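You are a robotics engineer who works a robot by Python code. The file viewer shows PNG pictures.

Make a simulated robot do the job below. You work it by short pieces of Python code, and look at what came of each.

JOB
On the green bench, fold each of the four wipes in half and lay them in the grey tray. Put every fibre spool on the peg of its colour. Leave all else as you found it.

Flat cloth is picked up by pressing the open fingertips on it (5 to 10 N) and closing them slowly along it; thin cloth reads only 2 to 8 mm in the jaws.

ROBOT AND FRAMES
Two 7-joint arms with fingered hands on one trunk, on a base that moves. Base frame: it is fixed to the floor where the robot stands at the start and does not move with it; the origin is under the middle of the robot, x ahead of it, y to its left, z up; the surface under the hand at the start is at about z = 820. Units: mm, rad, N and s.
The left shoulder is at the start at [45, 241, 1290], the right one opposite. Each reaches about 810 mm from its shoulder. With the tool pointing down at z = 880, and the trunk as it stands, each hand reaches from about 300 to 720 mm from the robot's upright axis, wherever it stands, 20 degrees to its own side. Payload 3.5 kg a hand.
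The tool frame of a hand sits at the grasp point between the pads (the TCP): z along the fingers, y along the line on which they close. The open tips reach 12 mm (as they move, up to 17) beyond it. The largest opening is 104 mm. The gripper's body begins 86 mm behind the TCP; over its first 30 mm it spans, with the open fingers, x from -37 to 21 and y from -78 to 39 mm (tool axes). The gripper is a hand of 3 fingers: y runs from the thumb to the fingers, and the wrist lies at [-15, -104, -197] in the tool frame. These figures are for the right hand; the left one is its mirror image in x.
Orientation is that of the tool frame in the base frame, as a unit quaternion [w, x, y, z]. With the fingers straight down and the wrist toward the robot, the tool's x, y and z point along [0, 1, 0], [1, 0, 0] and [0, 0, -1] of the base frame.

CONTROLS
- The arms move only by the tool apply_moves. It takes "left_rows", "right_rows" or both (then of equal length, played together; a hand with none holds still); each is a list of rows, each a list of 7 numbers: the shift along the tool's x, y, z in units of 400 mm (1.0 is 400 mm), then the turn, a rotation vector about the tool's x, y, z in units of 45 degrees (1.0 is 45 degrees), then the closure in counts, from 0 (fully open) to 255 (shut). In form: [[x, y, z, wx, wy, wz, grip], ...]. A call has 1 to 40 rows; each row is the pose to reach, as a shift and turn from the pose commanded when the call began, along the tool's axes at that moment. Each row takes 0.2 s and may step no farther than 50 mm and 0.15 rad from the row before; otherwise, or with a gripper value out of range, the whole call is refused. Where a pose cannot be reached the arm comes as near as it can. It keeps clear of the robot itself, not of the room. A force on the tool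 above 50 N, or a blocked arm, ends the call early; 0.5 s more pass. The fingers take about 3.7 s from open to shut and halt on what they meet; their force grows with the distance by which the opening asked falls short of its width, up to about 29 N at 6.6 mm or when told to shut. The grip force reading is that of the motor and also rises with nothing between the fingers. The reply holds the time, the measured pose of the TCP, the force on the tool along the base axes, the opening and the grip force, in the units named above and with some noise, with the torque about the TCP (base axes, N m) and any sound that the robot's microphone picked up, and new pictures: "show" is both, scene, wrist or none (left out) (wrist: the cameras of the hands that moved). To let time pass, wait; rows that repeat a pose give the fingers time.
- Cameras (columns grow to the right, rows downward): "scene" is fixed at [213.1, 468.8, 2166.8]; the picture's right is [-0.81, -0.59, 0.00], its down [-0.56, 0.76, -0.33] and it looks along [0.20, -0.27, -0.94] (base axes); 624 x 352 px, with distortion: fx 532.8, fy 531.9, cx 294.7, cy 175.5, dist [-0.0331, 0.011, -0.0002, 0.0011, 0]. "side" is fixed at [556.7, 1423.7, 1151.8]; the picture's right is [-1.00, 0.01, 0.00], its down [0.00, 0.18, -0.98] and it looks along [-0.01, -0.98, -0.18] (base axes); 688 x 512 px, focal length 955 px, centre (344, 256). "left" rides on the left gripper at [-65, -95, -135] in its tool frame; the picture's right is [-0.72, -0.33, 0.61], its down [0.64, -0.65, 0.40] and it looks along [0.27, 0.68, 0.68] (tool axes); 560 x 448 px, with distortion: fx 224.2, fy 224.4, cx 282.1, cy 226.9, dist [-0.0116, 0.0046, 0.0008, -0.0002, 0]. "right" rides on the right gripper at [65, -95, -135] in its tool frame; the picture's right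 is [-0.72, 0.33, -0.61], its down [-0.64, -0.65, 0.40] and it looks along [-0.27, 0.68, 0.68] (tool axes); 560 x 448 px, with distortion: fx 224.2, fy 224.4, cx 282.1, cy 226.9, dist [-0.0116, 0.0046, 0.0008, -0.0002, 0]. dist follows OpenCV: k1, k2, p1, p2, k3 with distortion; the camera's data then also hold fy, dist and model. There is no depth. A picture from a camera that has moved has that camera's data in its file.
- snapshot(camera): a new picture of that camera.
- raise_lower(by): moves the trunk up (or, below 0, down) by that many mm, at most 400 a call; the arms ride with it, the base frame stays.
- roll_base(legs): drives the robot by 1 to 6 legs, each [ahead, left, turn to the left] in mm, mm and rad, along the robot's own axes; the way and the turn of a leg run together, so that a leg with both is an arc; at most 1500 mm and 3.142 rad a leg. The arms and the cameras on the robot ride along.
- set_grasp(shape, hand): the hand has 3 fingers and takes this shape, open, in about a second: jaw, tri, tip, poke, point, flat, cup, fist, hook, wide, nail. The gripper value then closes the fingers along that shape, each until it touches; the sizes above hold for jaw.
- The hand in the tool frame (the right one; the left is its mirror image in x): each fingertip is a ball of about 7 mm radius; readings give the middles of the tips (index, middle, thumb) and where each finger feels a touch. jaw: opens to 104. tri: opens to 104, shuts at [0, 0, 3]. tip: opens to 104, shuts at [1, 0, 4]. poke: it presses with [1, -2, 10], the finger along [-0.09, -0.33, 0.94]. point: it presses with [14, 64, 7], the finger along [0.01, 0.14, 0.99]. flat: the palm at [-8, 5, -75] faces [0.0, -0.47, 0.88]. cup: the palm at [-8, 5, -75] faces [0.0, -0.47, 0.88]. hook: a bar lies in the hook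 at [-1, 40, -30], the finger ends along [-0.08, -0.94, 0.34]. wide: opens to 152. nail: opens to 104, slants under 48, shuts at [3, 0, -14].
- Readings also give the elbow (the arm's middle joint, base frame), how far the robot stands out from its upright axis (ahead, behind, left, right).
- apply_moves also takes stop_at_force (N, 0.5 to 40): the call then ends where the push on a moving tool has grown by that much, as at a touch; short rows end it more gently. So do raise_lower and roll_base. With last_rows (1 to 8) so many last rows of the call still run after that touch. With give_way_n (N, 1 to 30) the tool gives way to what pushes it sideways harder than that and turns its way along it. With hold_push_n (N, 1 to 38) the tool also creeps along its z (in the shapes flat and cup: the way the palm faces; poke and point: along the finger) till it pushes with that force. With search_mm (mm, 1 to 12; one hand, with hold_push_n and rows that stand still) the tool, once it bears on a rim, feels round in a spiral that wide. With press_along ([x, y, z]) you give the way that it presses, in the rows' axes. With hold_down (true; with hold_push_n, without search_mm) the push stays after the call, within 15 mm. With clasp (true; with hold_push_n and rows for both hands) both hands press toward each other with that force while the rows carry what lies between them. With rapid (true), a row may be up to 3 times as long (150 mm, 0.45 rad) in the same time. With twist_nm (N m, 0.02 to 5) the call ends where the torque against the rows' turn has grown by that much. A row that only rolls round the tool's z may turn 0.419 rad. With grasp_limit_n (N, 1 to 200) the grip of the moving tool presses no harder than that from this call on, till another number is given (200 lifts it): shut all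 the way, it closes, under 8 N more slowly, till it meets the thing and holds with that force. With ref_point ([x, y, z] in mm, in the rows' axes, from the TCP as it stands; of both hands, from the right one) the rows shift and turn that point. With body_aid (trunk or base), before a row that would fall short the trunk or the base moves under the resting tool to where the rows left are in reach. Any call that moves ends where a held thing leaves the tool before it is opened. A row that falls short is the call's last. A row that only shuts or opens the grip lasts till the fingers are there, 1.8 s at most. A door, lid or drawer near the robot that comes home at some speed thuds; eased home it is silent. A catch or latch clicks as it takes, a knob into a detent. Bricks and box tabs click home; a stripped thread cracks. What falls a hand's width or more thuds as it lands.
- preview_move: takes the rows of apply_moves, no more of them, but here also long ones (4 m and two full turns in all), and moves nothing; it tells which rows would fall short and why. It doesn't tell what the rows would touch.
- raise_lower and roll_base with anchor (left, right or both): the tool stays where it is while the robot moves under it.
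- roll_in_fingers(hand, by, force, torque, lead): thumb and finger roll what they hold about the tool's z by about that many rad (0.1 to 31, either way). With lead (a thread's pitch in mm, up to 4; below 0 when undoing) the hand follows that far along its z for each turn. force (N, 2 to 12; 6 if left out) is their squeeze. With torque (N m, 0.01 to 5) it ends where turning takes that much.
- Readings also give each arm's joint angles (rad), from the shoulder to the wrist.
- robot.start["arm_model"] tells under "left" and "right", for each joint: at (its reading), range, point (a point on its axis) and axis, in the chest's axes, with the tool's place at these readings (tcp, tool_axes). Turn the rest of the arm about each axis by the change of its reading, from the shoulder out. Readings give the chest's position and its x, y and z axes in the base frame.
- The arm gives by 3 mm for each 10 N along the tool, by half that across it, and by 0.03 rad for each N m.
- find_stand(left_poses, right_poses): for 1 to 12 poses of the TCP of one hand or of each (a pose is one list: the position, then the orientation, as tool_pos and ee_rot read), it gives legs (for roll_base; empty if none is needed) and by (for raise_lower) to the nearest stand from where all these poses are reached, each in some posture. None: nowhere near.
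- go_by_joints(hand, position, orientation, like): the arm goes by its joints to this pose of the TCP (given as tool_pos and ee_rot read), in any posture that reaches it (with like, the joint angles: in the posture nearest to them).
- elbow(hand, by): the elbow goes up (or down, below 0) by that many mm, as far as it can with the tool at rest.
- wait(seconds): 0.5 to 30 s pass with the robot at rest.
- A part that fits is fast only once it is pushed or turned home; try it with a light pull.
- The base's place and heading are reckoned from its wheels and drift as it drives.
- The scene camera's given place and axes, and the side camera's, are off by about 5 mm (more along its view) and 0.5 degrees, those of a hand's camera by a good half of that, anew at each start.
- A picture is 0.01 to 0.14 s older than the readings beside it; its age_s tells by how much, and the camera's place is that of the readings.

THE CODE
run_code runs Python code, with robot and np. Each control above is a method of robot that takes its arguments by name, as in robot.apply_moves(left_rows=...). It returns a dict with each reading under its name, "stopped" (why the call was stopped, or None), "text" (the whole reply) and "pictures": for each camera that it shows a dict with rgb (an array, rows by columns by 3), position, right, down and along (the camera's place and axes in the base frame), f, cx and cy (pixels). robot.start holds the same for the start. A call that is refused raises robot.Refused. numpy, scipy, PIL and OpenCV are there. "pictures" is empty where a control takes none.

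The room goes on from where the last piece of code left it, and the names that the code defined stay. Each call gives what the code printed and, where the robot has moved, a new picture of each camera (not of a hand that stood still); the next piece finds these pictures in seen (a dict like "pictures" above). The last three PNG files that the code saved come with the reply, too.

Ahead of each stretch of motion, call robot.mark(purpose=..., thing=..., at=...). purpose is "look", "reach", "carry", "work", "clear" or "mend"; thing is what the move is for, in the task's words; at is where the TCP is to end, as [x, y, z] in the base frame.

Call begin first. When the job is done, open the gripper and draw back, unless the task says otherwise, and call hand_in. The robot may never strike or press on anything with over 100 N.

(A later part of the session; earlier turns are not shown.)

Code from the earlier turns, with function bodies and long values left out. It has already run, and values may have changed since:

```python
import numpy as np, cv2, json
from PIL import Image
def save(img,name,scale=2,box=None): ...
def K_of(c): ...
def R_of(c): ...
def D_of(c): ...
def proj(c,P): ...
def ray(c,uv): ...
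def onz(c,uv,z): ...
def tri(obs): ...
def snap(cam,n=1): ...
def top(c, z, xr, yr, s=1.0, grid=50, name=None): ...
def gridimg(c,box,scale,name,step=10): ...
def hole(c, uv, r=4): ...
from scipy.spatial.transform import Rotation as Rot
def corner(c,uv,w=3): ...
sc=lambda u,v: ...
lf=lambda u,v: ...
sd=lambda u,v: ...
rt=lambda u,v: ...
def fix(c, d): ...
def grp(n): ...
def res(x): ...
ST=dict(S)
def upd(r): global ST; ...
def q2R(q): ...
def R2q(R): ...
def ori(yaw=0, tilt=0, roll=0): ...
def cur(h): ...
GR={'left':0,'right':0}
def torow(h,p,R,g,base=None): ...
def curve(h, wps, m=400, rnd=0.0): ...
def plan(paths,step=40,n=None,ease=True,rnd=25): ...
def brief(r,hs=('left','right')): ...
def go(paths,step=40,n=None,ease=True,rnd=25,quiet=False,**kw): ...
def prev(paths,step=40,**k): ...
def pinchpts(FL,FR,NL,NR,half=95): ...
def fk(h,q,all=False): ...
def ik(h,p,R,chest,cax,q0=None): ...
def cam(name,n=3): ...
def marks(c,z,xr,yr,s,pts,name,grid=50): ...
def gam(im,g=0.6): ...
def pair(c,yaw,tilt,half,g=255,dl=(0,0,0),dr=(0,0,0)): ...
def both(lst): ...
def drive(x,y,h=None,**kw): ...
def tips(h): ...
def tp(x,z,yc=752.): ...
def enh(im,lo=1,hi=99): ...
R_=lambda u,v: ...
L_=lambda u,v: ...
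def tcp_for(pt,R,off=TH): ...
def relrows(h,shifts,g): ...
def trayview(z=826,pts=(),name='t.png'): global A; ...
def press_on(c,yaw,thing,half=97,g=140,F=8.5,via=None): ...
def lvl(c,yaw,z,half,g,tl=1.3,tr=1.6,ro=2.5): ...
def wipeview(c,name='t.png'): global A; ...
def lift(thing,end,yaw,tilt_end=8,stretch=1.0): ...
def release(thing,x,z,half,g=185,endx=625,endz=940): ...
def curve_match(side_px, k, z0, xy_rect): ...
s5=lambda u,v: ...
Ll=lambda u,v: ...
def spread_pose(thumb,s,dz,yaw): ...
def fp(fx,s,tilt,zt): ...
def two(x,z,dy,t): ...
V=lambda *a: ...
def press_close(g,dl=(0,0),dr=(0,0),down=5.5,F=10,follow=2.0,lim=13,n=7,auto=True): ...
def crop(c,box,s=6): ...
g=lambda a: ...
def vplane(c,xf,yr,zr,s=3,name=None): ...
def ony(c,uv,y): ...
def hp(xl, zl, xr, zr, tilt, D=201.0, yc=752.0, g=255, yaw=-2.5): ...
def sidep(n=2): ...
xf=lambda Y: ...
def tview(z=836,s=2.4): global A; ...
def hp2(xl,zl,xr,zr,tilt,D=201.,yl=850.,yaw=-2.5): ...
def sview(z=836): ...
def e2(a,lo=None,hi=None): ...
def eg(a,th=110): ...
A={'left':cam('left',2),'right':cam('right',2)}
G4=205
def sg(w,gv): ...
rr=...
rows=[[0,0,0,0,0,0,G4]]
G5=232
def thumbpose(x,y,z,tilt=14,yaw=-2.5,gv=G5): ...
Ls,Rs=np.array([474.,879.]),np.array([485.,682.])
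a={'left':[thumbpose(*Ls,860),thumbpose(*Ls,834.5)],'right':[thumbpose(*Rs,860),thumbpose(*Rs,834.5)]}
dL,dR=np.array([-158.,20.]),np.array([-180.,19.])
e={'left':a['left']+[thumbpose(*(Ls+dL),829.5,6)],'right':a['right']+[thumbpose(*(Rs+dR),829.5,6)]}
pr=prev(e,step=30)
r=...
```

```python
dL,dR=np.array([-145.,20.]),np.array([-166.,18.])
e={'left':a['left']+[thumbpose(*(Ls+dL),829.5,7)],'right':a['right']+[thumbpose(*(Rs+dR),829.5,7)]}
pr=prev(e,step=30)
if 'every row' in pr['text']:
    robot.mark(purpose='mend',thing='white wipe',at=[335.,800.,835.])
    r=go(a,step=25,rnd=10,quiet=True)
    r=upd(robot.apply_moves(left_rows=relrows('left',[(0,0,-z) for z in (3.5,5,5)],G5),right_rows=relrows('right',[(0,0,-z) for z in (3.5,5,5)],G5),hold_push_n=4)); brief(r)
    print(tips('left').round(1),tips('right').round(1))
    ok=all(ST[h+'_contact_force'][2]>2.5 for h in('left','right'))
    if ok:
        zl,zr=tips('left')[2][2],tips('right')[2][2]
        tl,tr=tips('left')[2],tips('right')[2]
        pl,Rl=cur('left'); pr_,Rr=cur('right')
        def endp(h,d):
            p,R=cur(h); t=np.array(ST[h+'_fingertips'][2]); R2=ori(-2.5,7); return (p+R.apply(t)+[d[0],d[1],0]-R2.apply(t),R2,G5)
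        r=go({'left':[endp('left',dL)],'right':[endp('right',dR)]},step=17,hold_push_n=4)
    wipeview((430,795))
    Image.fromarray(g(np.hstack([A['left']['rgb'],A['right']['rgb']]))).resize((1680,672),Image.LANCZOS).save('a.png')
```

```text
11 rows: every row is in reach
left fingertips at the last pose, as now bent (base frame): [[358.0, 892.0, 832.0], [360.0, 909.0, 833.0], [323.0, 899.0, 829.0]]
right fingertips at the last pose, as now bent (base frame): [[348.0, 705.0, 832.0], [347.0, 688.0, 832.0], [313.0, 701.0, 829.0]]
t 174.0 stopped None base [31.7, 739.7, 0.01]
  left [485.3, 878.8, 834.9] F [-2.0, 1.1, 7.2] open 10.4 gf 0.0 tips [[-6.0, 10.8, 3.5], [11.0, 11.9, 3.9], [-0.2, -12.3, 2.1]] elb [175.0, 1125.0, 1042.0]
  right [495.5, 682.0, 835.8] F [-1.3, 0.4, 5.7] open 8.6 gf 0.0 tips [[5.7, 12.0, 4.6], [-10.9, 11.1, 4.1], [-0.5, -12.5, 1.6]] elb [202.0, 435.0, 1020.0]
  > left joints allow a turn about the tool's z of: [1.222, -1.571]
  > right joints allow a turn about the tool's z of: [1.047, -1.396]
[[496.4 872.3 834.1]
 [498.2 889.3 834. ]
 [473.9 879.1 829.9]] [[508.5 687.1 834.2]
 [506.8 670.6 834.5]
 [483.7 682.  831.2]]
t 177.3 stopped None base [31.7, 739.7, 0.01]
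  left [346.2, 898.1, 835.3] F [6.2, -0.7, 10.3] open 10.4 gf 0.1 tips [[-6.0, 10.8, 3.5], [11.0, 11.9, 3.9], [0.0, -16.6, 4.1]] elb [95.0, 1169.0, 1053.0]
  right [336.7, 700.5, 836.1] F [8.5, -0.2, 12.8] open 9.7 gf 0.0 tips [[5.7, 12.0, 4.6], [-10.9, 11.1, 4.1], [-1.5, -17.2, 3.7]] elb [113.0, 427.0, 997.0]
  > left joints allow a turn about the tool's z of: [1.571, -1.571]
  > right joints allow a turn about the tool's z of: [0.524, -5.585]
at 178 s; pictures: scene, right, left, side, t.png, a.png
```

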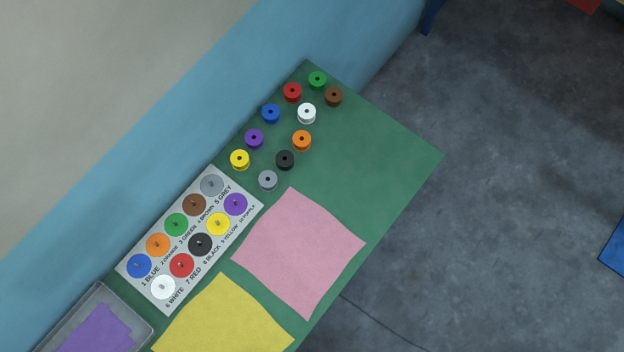

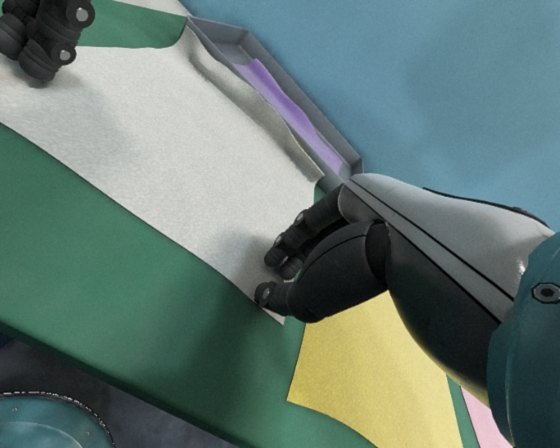

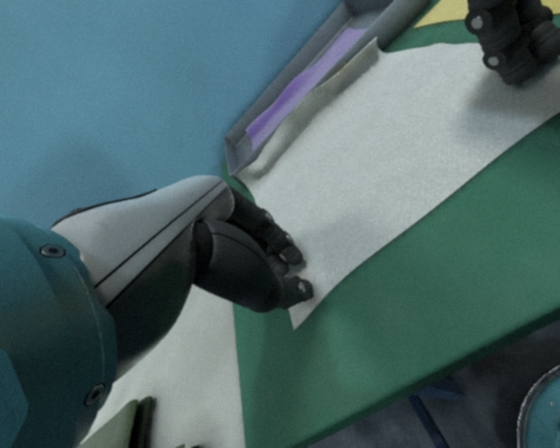

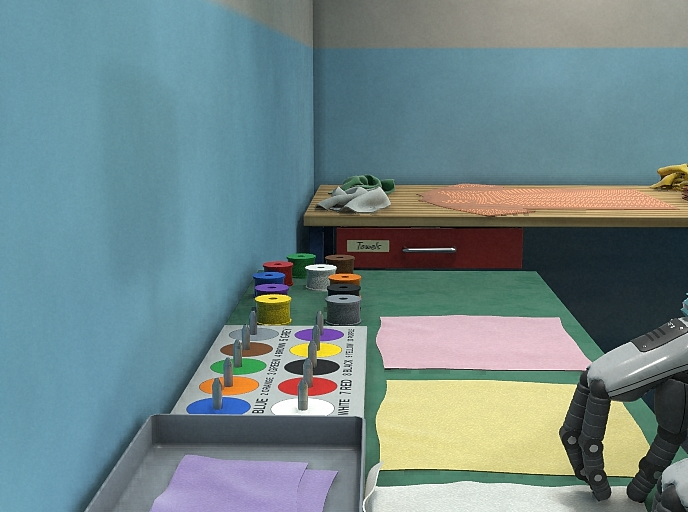

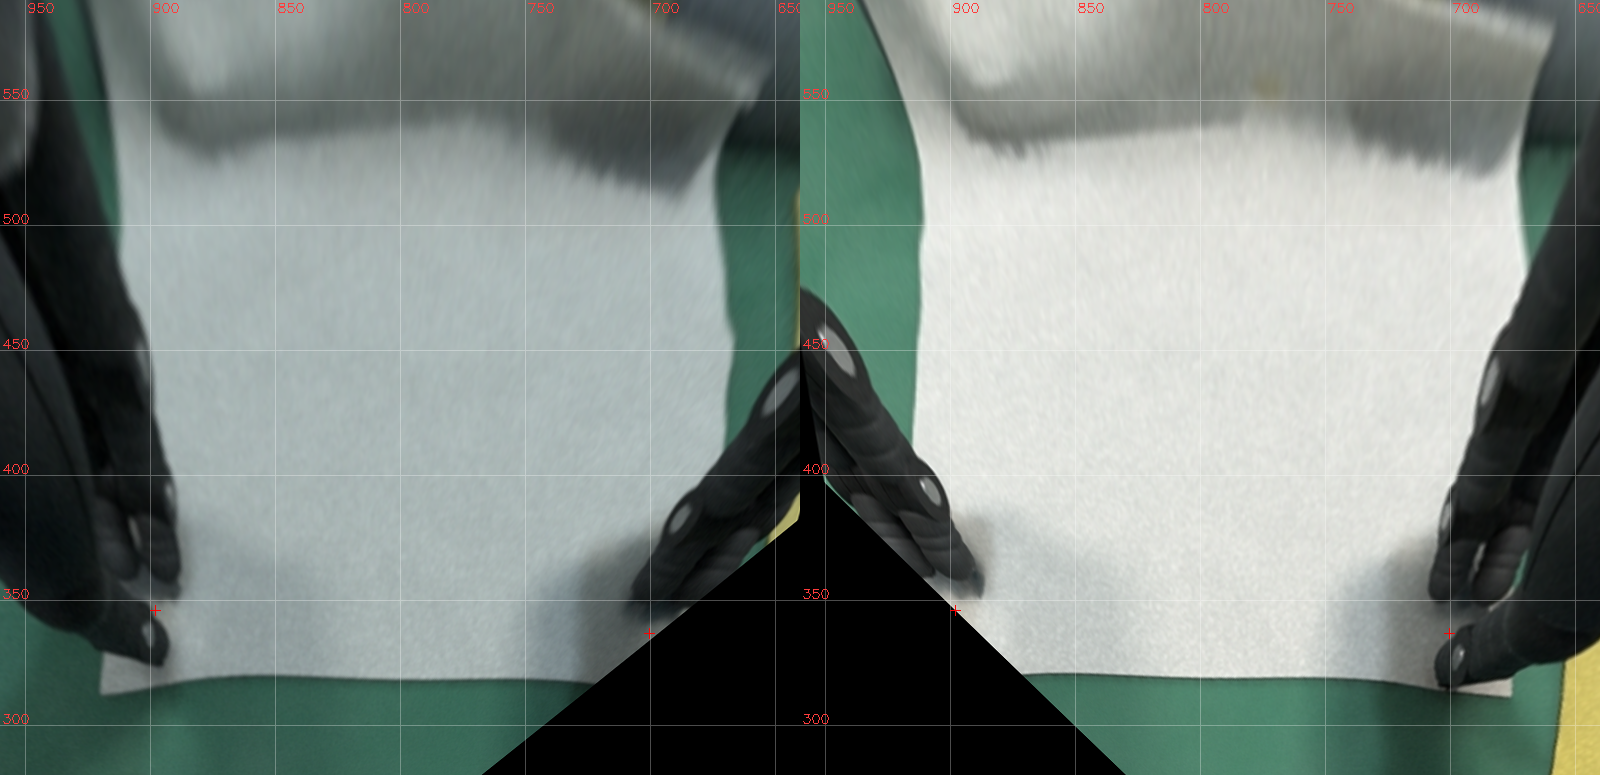

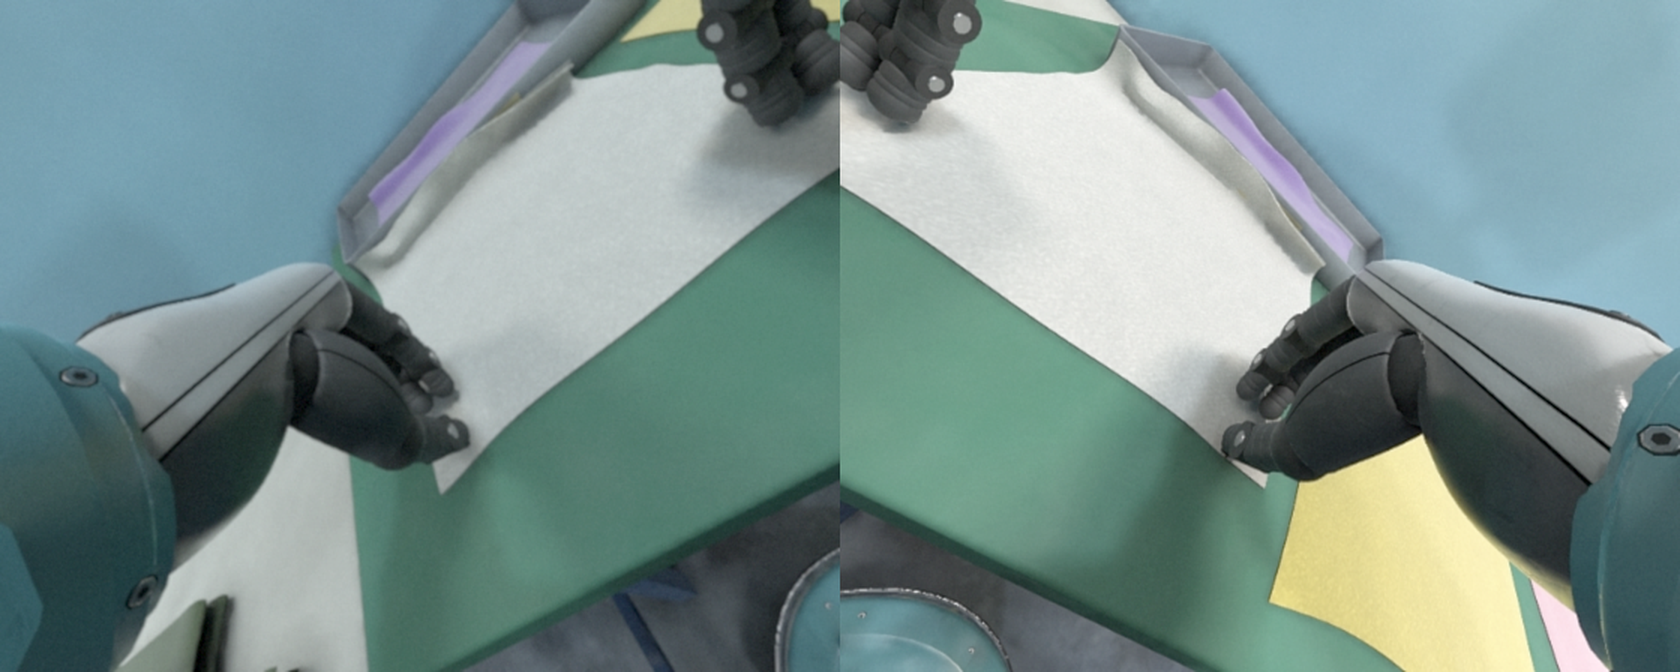

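```python
G6=98; cw=(439.5,798); yw=-0.4
robot.mark(purpose='reach',thing='white wipe',at=[439.5,798.,832.5])
pL,RL_=cur('left'); pR,RR_=cur('right')
w0=((pL+[2,0,16],RL_,200),(pR+[2,0,16],RR_,200))
w1=lvl((cw[0]-8,cw[1]),yw,856,96,G6,0.3,0.3,2.3); w2=lvl(cw,yw,838,96,G6,0.3,0.3,2.3)
r=go(both([w0,w1,w2]),n=11,rnd=12)
cop=press_close(G6,F=10,auto=False)
wipeview((430,795))
```

```text
t 180.4 stopped None base [31.6, 739.7, 0.01]
  left [436.2, 894.5, 832.6] F [-2.2, 1.0, 4.0] open 63.6 gf 0.0 tips [[-6.1, 37.1, 4.1], [10.4, 38.0, 3.9], [1.4, -39.8, 3.3]] elb [169.0, 1129.0, 1042.0]
  right [433.8, 701.7, 832.8] F [-1.8, -1.5, 5.1] open 62.9 gf 0.1 tips [[6.8, 37.9, 4.2], [-11.4, 37.8, 4.5], [-0.3, -39.7, 2.8]] elb [186.0, 457.0, 1009.0]
  > left joints allow a turn about the tool's z of: [4.014, -1.396]
  > right joints allow a turn about the tool's z of: [0.698, -3.84]
t 181.9 stopped None base [31.7, 739.7, 0.01]
  left [436.1, 894.6, 832.1] F [-3.7, 2.4, 8.6] open 63.0 gf 0.1 tips [[-6.1, 37.1, 4.1], [9.9, 39.6, 3.6], [0.1, -39.1, 3.1]] elb [169.0, 1129.0, 1042.0]
  right [433.6, 701.9, 832.4] F [-3.3, -1.5, 7.6] open 61.9 gf 0.0 tips [[5.7, 38.9, 3.8], [-10.1, 38.8, 4.0], [0.4, -39.8, 1.8]] elb [185.0, 458.0, 1008.0]
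  > left joints allow a turn about the tool's z of: [4.014, -1.396]
  > right joints allow a turn about the tool's z of: [0.698, -3.84]
left cop 4.7 [ 0.01  0.   -0.04]
right cop 21.9 [-0.04 -0.13 -0.05]
at 182 s; pictures: scene, right, left, side, t.png
```

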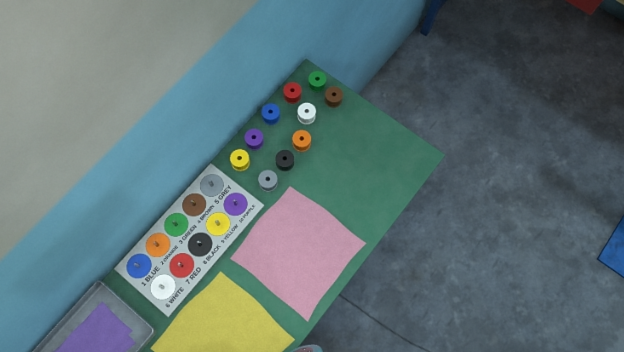

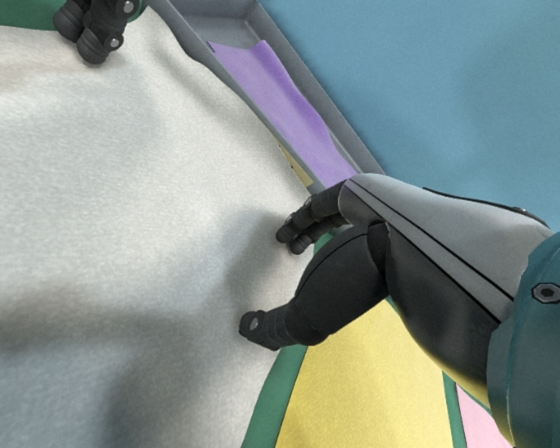

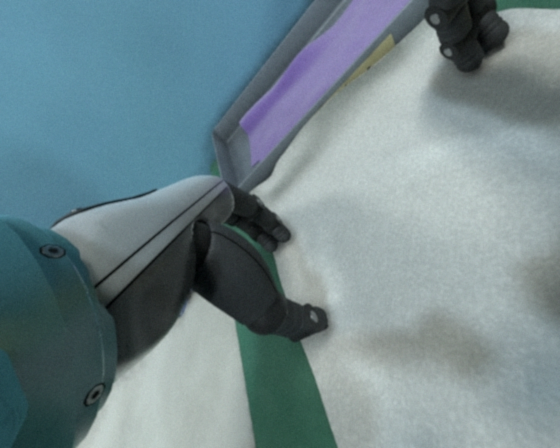

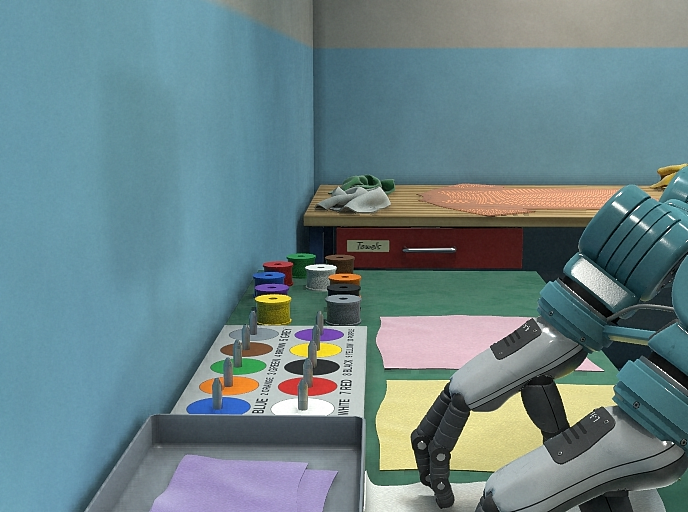

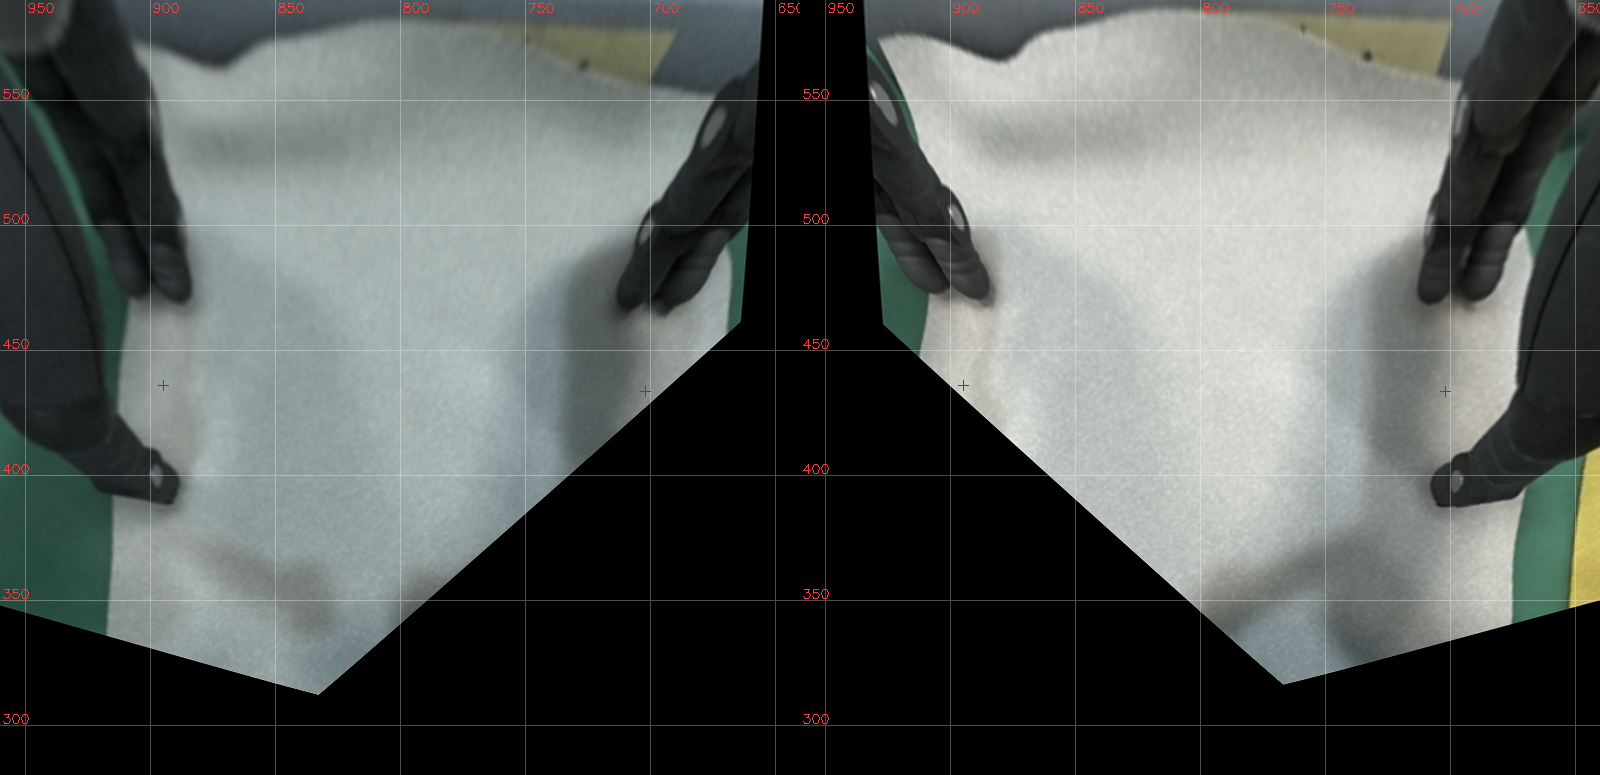

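```python
def cops(M0=(0,0.02,0)):
    out={}
    for h in('left','right'):
        f=np.array(ST[h+'_contact_force']); m=np.array(ST[h+'_moment'])-M0
        out[h]=round((-m[1]*1000-11*f[0])/max(f[2],1),1); print(h,'F',f,'M',m.round(2),'cop',out[h],ST.get(h+'_touch'))
    return out
cops()
SD=sidep(4); Image.fromarray(g(crop(SD,(340,412,688,512),4))).save('b.png')
for p in [(311,677,823),(300,677,823),(535,670,823)]: print(p,((proj(SD,np.array([p]))[0]-[340,412])*4).round())
print(ST['text'])
```

```text
left F [-3.7  2.4  8.6] M [ 0.04 -0.16  0.01] cop 23.3 [None, None, [-3.1, -19.3, 12.9]]
right F [-3.3 -1.5  7.6] M [-0.04 -0.29 -0.06] cop 42.9 [[10.3, 42.5, 11.8], None, None]
(311, 677, 823) [1197.  294.]
(300, 677, 823) [1251.  293.]
(535, 670, 823) [ 99. 284.]
clock: 181.9
left_tool_pos: [436.1, 894.6, 832.1]
left_ee_rot: [-0.014, 0.709, 0.704, 0.017]
left_contact_force: [-3.7, 2.4, 8.6]
left_mean force: [-3.32, 2.09, 10.9]
left_moment: [0.04, -0.14, 0.01]
left_opening: 63.0
left_grip_force: 0.1
left_shape: jaw
left_fingertips: [[-6.1, 37.1, 4.1], [9.9, 39.6, 3.6], [0.1, -39.1, 3.1]]
left_joint angles: [0.377, 0.586, -0.983, 1.948, -0.002, -1.3, 1.051]
left_elbow: [169.0, 1129.0, 1042.0]
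right_tool_pos: [433.6, 701.9, 832.4]
right_ee_rot: [0.019, 0.708, 0.706, -0.015]
right_contact_force: [-3.3, -1.5, 7.6]
right_mean force: [-2.87, -1.82, 10.46]
right_moment: [-0.04, -0.27, -0.06]
right_opening: 61.9
right_grip_force: 0.0
right_shape: jaw
right_fingertips: [[5.7, 38.9, 3.8], [-10.1, 38.8, 4.0], [0.4, -39.8, 1.8]]
right_touch: [[10.3, 42.5, 11.8], -, -]
right_joint angles: [0.379, 0.225, -1.019, 1.777, -0.199, -1.45, 1.038]
right_elbow: [185.0, 458.0, 1008.0]
left joints allow a turn about the tool's z of: [4.014, -1.396]
right joints allow a turn about the tool's z of: [0.698, -3.84]
trunk travel left (down, up): [-385.0, 369.0]
robot x, y, heading: [31.7, 739.7, 0.01]
stands out: [480.0, 240.0, 460.0, 350.0]
chest position: [55.5, 740.2, 1290.3]
chest axes: [[0.9976, 0.0093, -0.0685], [-0.0094, 1.0, 0.0], [0.0685, 0.0006, 0.9977]]
at 182 s; pictures: b.png
```

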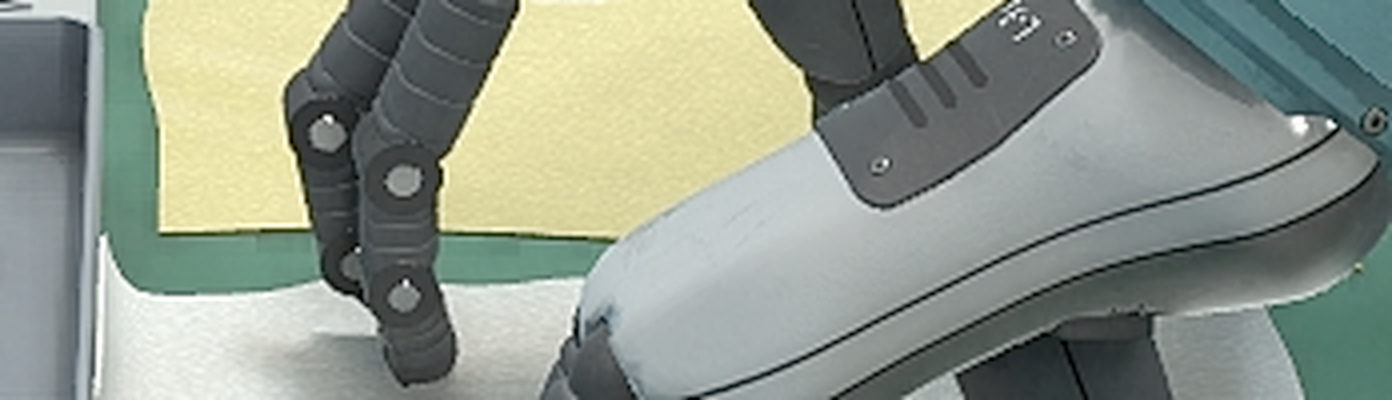

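```python
def ytr(R):
    z=R.apply([0,0,1]); y=R.apply([0,1,0]); yaw=np.degrees(np.arctan2(y[1],y[0])); 
    zz=Rot.from_euler('z',-yaw,degrees=True).apply(z); return np.round([yaw,np.degrees(np.arctan2(zz[0],-zz[2])),np.degrees(np.arcsin(zz[1]))],2)
print([ytr(cur(h)[1]) for h in('left','right')])
robot.mark(purpose='mend',thing='white wipe',at=[428.,796.,860.])
sh=[(-2.5,0,3),(-4,0,10),(-8,0,22),(-12,0,32)]
r=upd(robot.apply_moves(left_rows=relrows('left',sh,G6),right_rows=relrows('right',sh,G6))); brief(r)
print([ytr(cur(h)[1]) for h in('left','right')],ST['left_moment'],ST['right_moment'])
wipeview((420,795))
SD=sidep(4); Image.fromarray(g(crop(SD,(340,412,688,512),4))).save('b.png')
```

```text
[array([-0.41,  0.23,  2.51]), array([-0.15,  0.33, -2.75])]
t 183.2 stopped None base [31.7, 739.7, 0.01]
  left [424.0, 894.4, 860.2] F [0.1, 0.0, -0.7] open 65.3 gf 0.0 tips [[-6.6, 39.8, 3.4], [10.4, 39.6, 4.1], [0.1, -39.1, 3.1]] elb [167.0, 1136.0, 1045.0]
  right [421.9, 700.9, 860.5] F [-0.2, 0.2, -0.7] open 64.7 gf 0.0 tips [[5.7, 38.9, 3.8], [-10.1, 38.8, 4.0], [0.1, -39.9, 3.0]] elb [184.0, 455.0, 1008.0]
  > left joints allow a turn about the tool's z of: [4.189, -1.222]
  > right joints allow a turn about the tool's z of: [0.698, -4.189]
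[array([-0.4 , -0.09,  2.51]), array([-0.  , -0.16, -2.75])] [0.0, -0.02, -0.01] [-0.03, -0.07, -0.02]
at 183 s; pictures: scene, right, left, side, t.png, b.png
```

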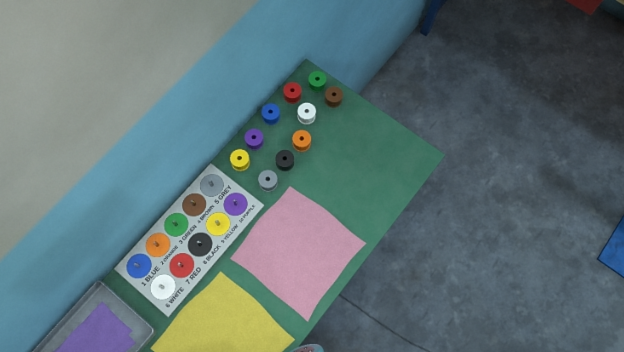

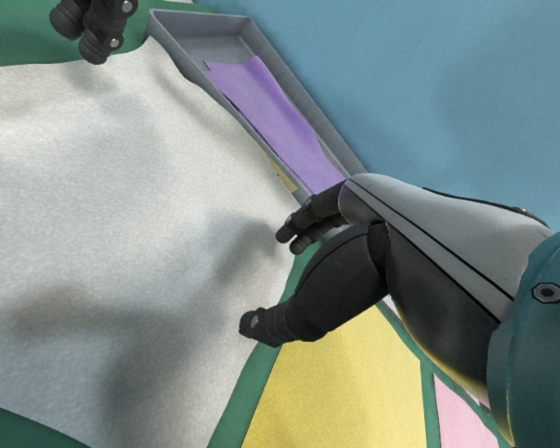

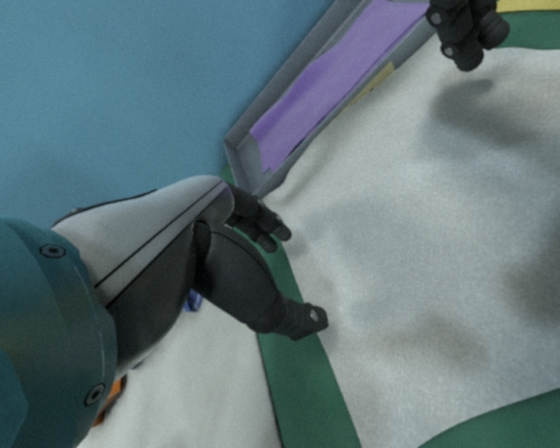

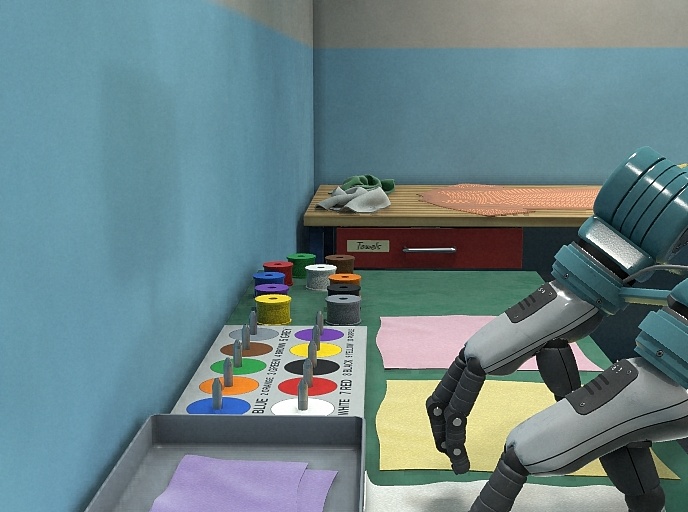

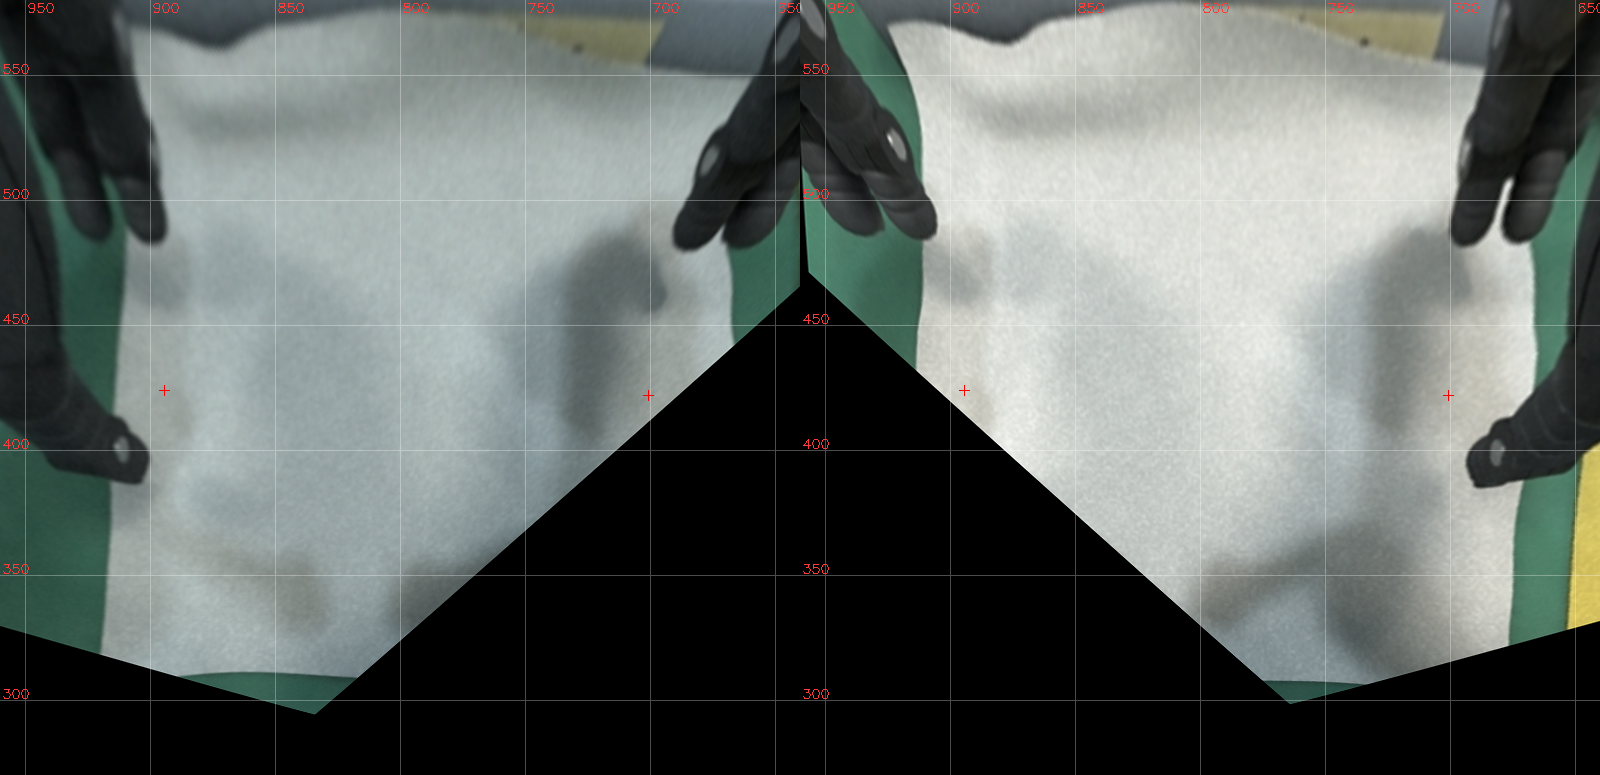

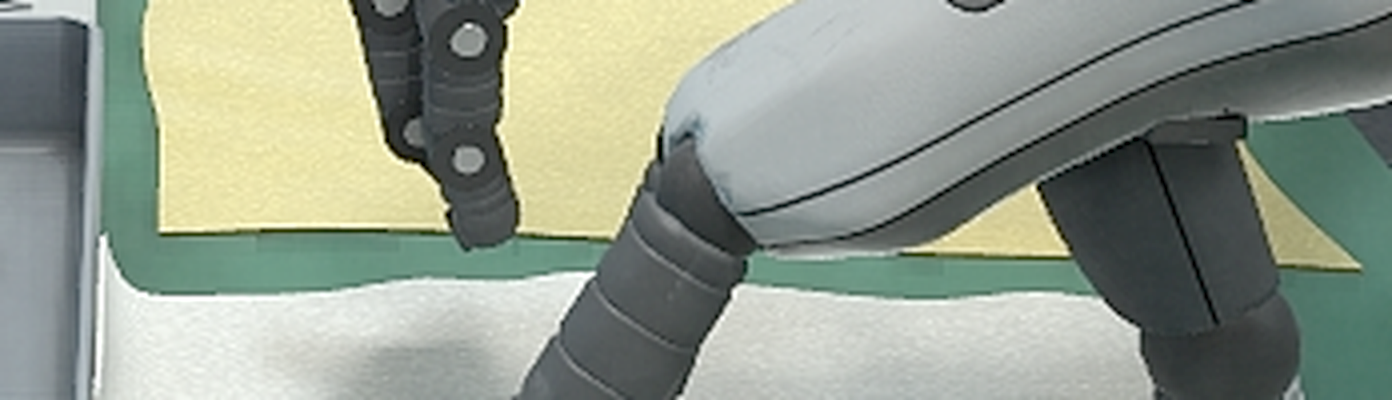

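```python
cw=(429.5,790); yw=-2.1
robot.mark(purpose='reach',thing='white wipe',at=[429.5,790.,832.5])
w1=lvl(cw,yw,850,96,G6,0.42,0.42,2.3); w2=lvl(cw,yw,838,96,G6,0.42,0.42,2.3)
r=go(both([w1,w2]),n=3,ease=False,rnd=5)
print([ytr(cur(h)[1]) for h in('left','right')])
cop=press_close(G6,F=10,auto=False)
print([ytr(cur(h)[1]) for h in('left','right')])
```

```text
t 184.3 stopped None base [31.7, 739.7, 0.01]
  left [432.7, 886.2, 837.3] F [-0.1, -0.2, 0.1] open 65.3 gf 0.0 tips [[-6.6, 39.8, 3.4], [10.4, 39.6, 4.1], [0.1, -39.1, 3.1]] elb [168.0, 1127.0, 1041.0]
  right [426.0, 694.7, 837.6] F [0.0, -0.1, 0.4] open 64.7 gf 0.1 tips [[5.7, 38.9, 3.8], [-10.1, 38.8, 4.0], [0.1, -39.9, 3.0]] elb [177.0, 454.0, 1006.0]
  > left joints allow a turn about the tool's z of: [4.014, -1.396]
  > right joints allow a turn about the tool's z of: [0.698, -4.189]
[array([-2.19,  0.2 ,  2.19]), array([-2.26,  0.21, -2.43])]
t 185.8 stopped None base [31.7, 739.7, 0.01]
  left [433.8, 886.0, 832.2] F [-0.4, 0.1, 9.5] open 64.0 gf 0.1 tips [[-5.5, 38.9, 3.9], [10.4, 39.6, 4.1], [-0.5, -40.7, 3.2]] elb [167.0, 1126.0, 1039.0]
  right [426.0, 694.6, 832.6] F [-0.5, -0.9, 8.3] open 63.7 gf 0.0 tips [[5.7, 38.9, 3.8], [-10.1, 38.8, 4.0], [0.1, -39.9, 3.0]] elb [175.0, 455.0, 1005.1]
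  > left joints allow a turn about the tool's z of: [4.014, -1.396]
  > right joints allow a turn about the tool's z of: [0.698, -4.014]
left cop 5.7 [-0.01 -0.05 -0.05]
right cop -7.8 [-0.08  0.07 -0.02]
[array([-2.2 ,  0.53,  2.2 ]), array([-2.26,  0.29, -2.34])]
at 186 s; pictures: scene, right, left, side
```

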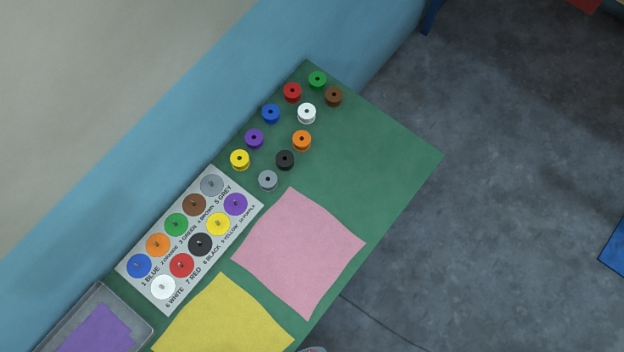

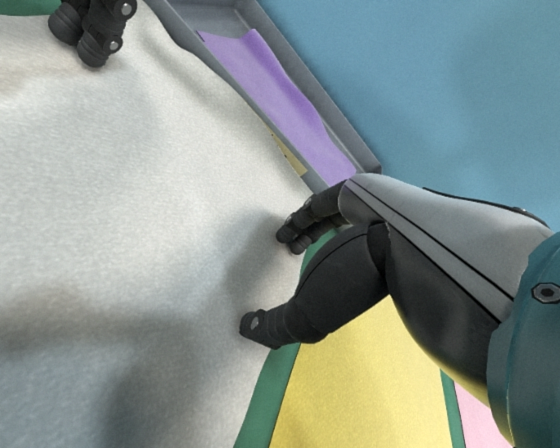

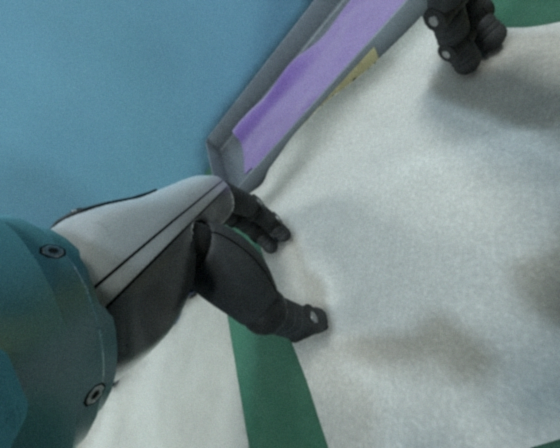

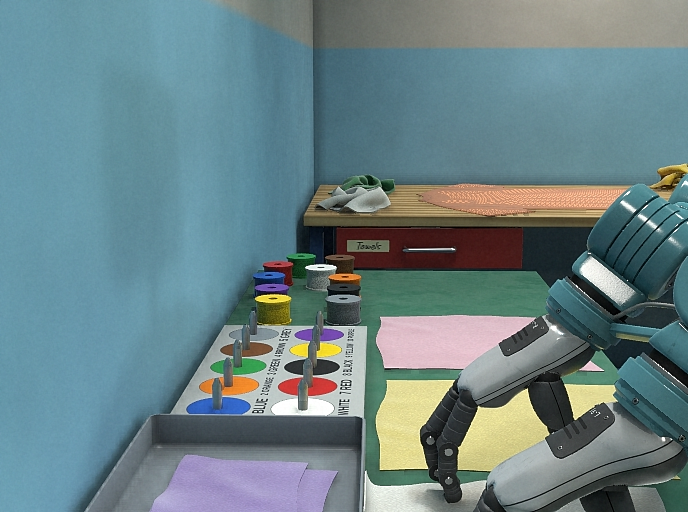

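```python
robot.mark(purpose='work',thing='white wipe',at=[429.5,790.,832.])
gs=np.linspace(G6,165,6)[1:]
rl=[[0,0,z/400,-0.35/45,0,0,float(gv)] for z,gv in zip(np.linspace(0.3,0.8,5),gs)]
rr=[[0,0,z/400,-0.08/45,0,0,float(gv)] for z,gv in zip(np.linspace(0.5,1.0,5),gs)]
r=upd(robot.apply_moves(left_rows=rl,right_rows=rr,grasp_limit_n=13)); brief(r); GR.update(left=165,right=165)
cops((0,-0.03,0))
A={'left':cam('left',2),'right':cam('right',2)}
Image.fromarray(np.hstack([A['left']['rgb'],A['right']['rgb']])).resize((1680,672),Image.LANCZOS).save('a.png')
```

```text
t 188.0 stopped stopped in row 5 (left hand): the held thing left the tool; the commanded pose is now the measured one base [31.7, 739.7, 0.01]
  left [435.5, 885.7, 833.1] F [1.6, -0.1, 2.4] open 38.3 gf 0.0 tips [[-6.0, 26.8, 4.4], [11.2, 25.0, 4.5], [-0.2, -27.0, 3.4]] elb [166.0, 1126.0, 1039.0]
  right [428.4, 695.6, 832.7] F [0.5, 0.4, 0.6] open 29.2 gf 1.8 tips [[6.5, 20.2, 3.2], [-11.2, 22.7, 4.2], [-0.6, -18.2, 2.5]] elb [175.0, 455.0, 1005.1]
  > left joints allow a turn about the tool's z of: [4.014, -1.396]
  > right joints allow a turn about the tool's z of: [0.698, -4.014]
  > stopped in row 5 (left hand): the held thing left the tool; the commanded pose is now the measured one
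left F [ 1.6 -0.1  2.4] M [-0.01  0.05  0.  ] cop -28.2 [None, None, [-3.1, -19.3, 12.9]]
right F [0.5 0.4 0.6] M [-0.03 -0.07 -0.02] cop 64.5 [[10.3, 42.5, 11.8], None, None]
at 188 s; pictures: scene, right, left, side, a.png
```

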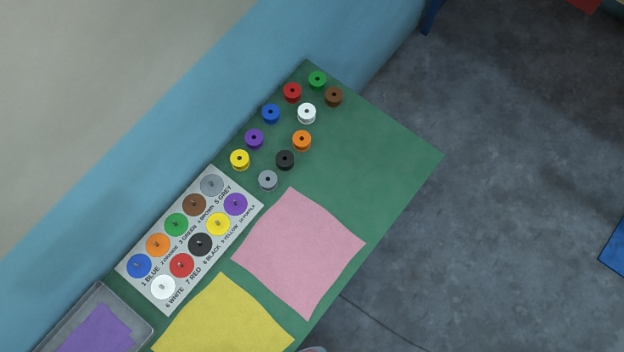

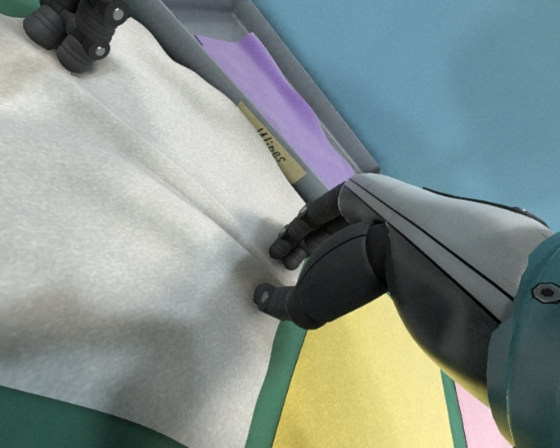

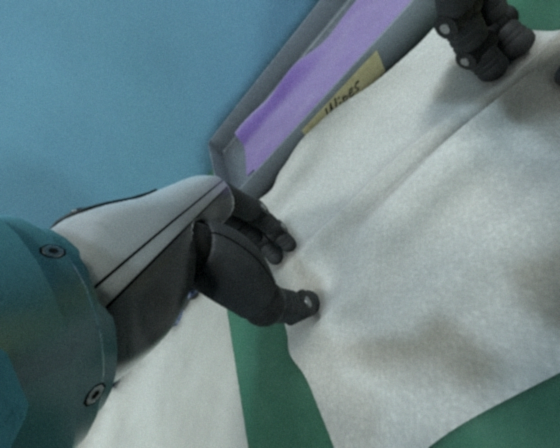

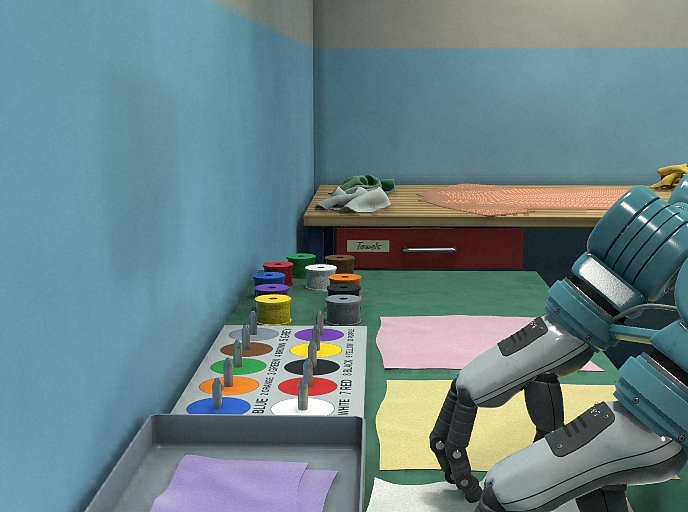

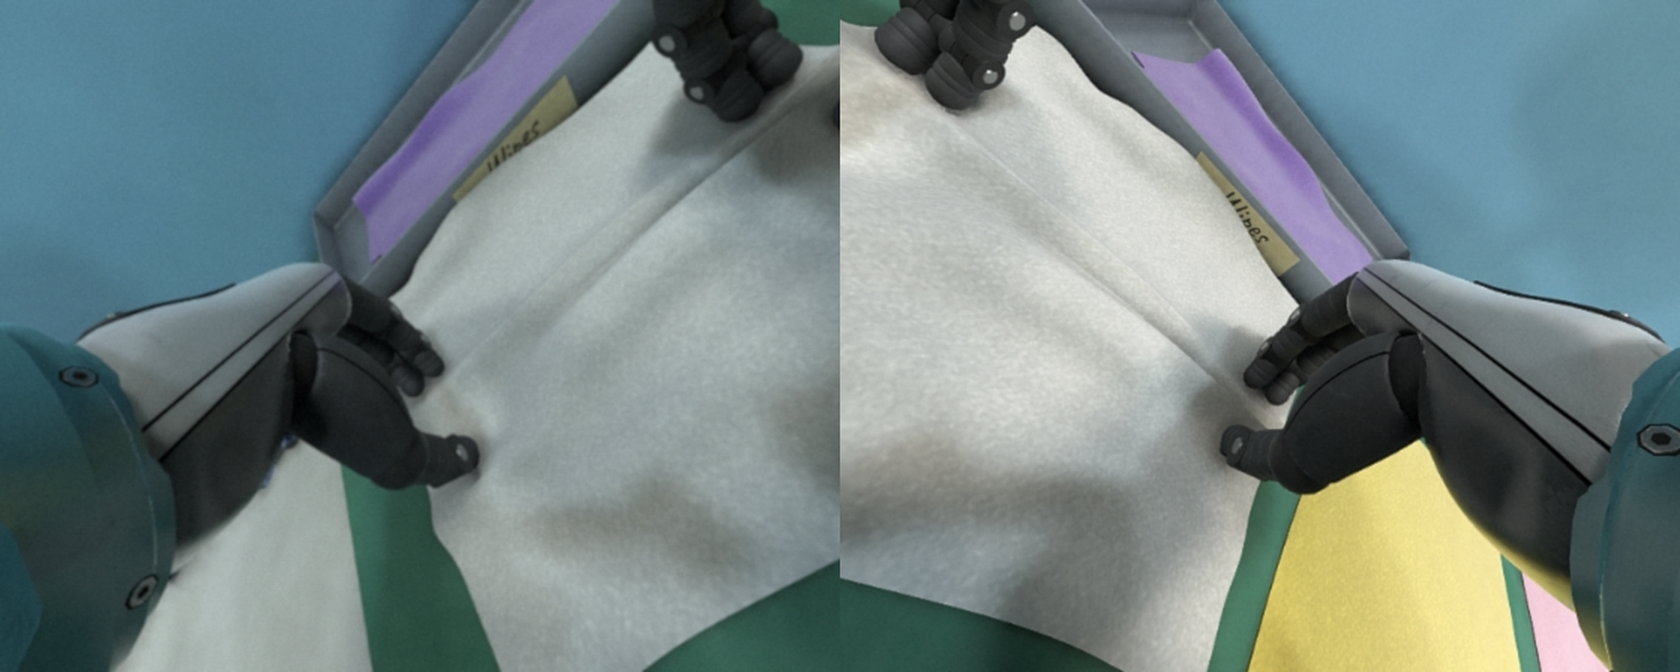

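```python
wipeview((420,795))
SD=sidep(4); Image.fromarray(g(crop(SD,(340,412,688,512),4))).save('b.png')
A={'left':cam('left',6),'right':cam('right',6)}
Image.fromarray(np.hstack([eg(crop(A['left'],(260,0,560,400),2.5 and 3),70),eg(crop(A['right'],(0,0,300,400),3))])).save('a.png')
print([ytr(cur(h)[1]) for h in('left','right')]); print(tips('left').round(1),tips('right').round(1))
```

```text
[array([-2.13,  1.18,  2.05]), array([-2.33,  1.02, -2.25])]
[[462.2 878.9 829. ]
 [461.  896.1 829.5]
 [408.6 886.6 829.1]] [[448.9 701.1 829.6]
 [450.7 683.3 829.3]
 [410.2 695.6 829.9]]
at 188 s; pictures: t.png, b.png, a.png
```

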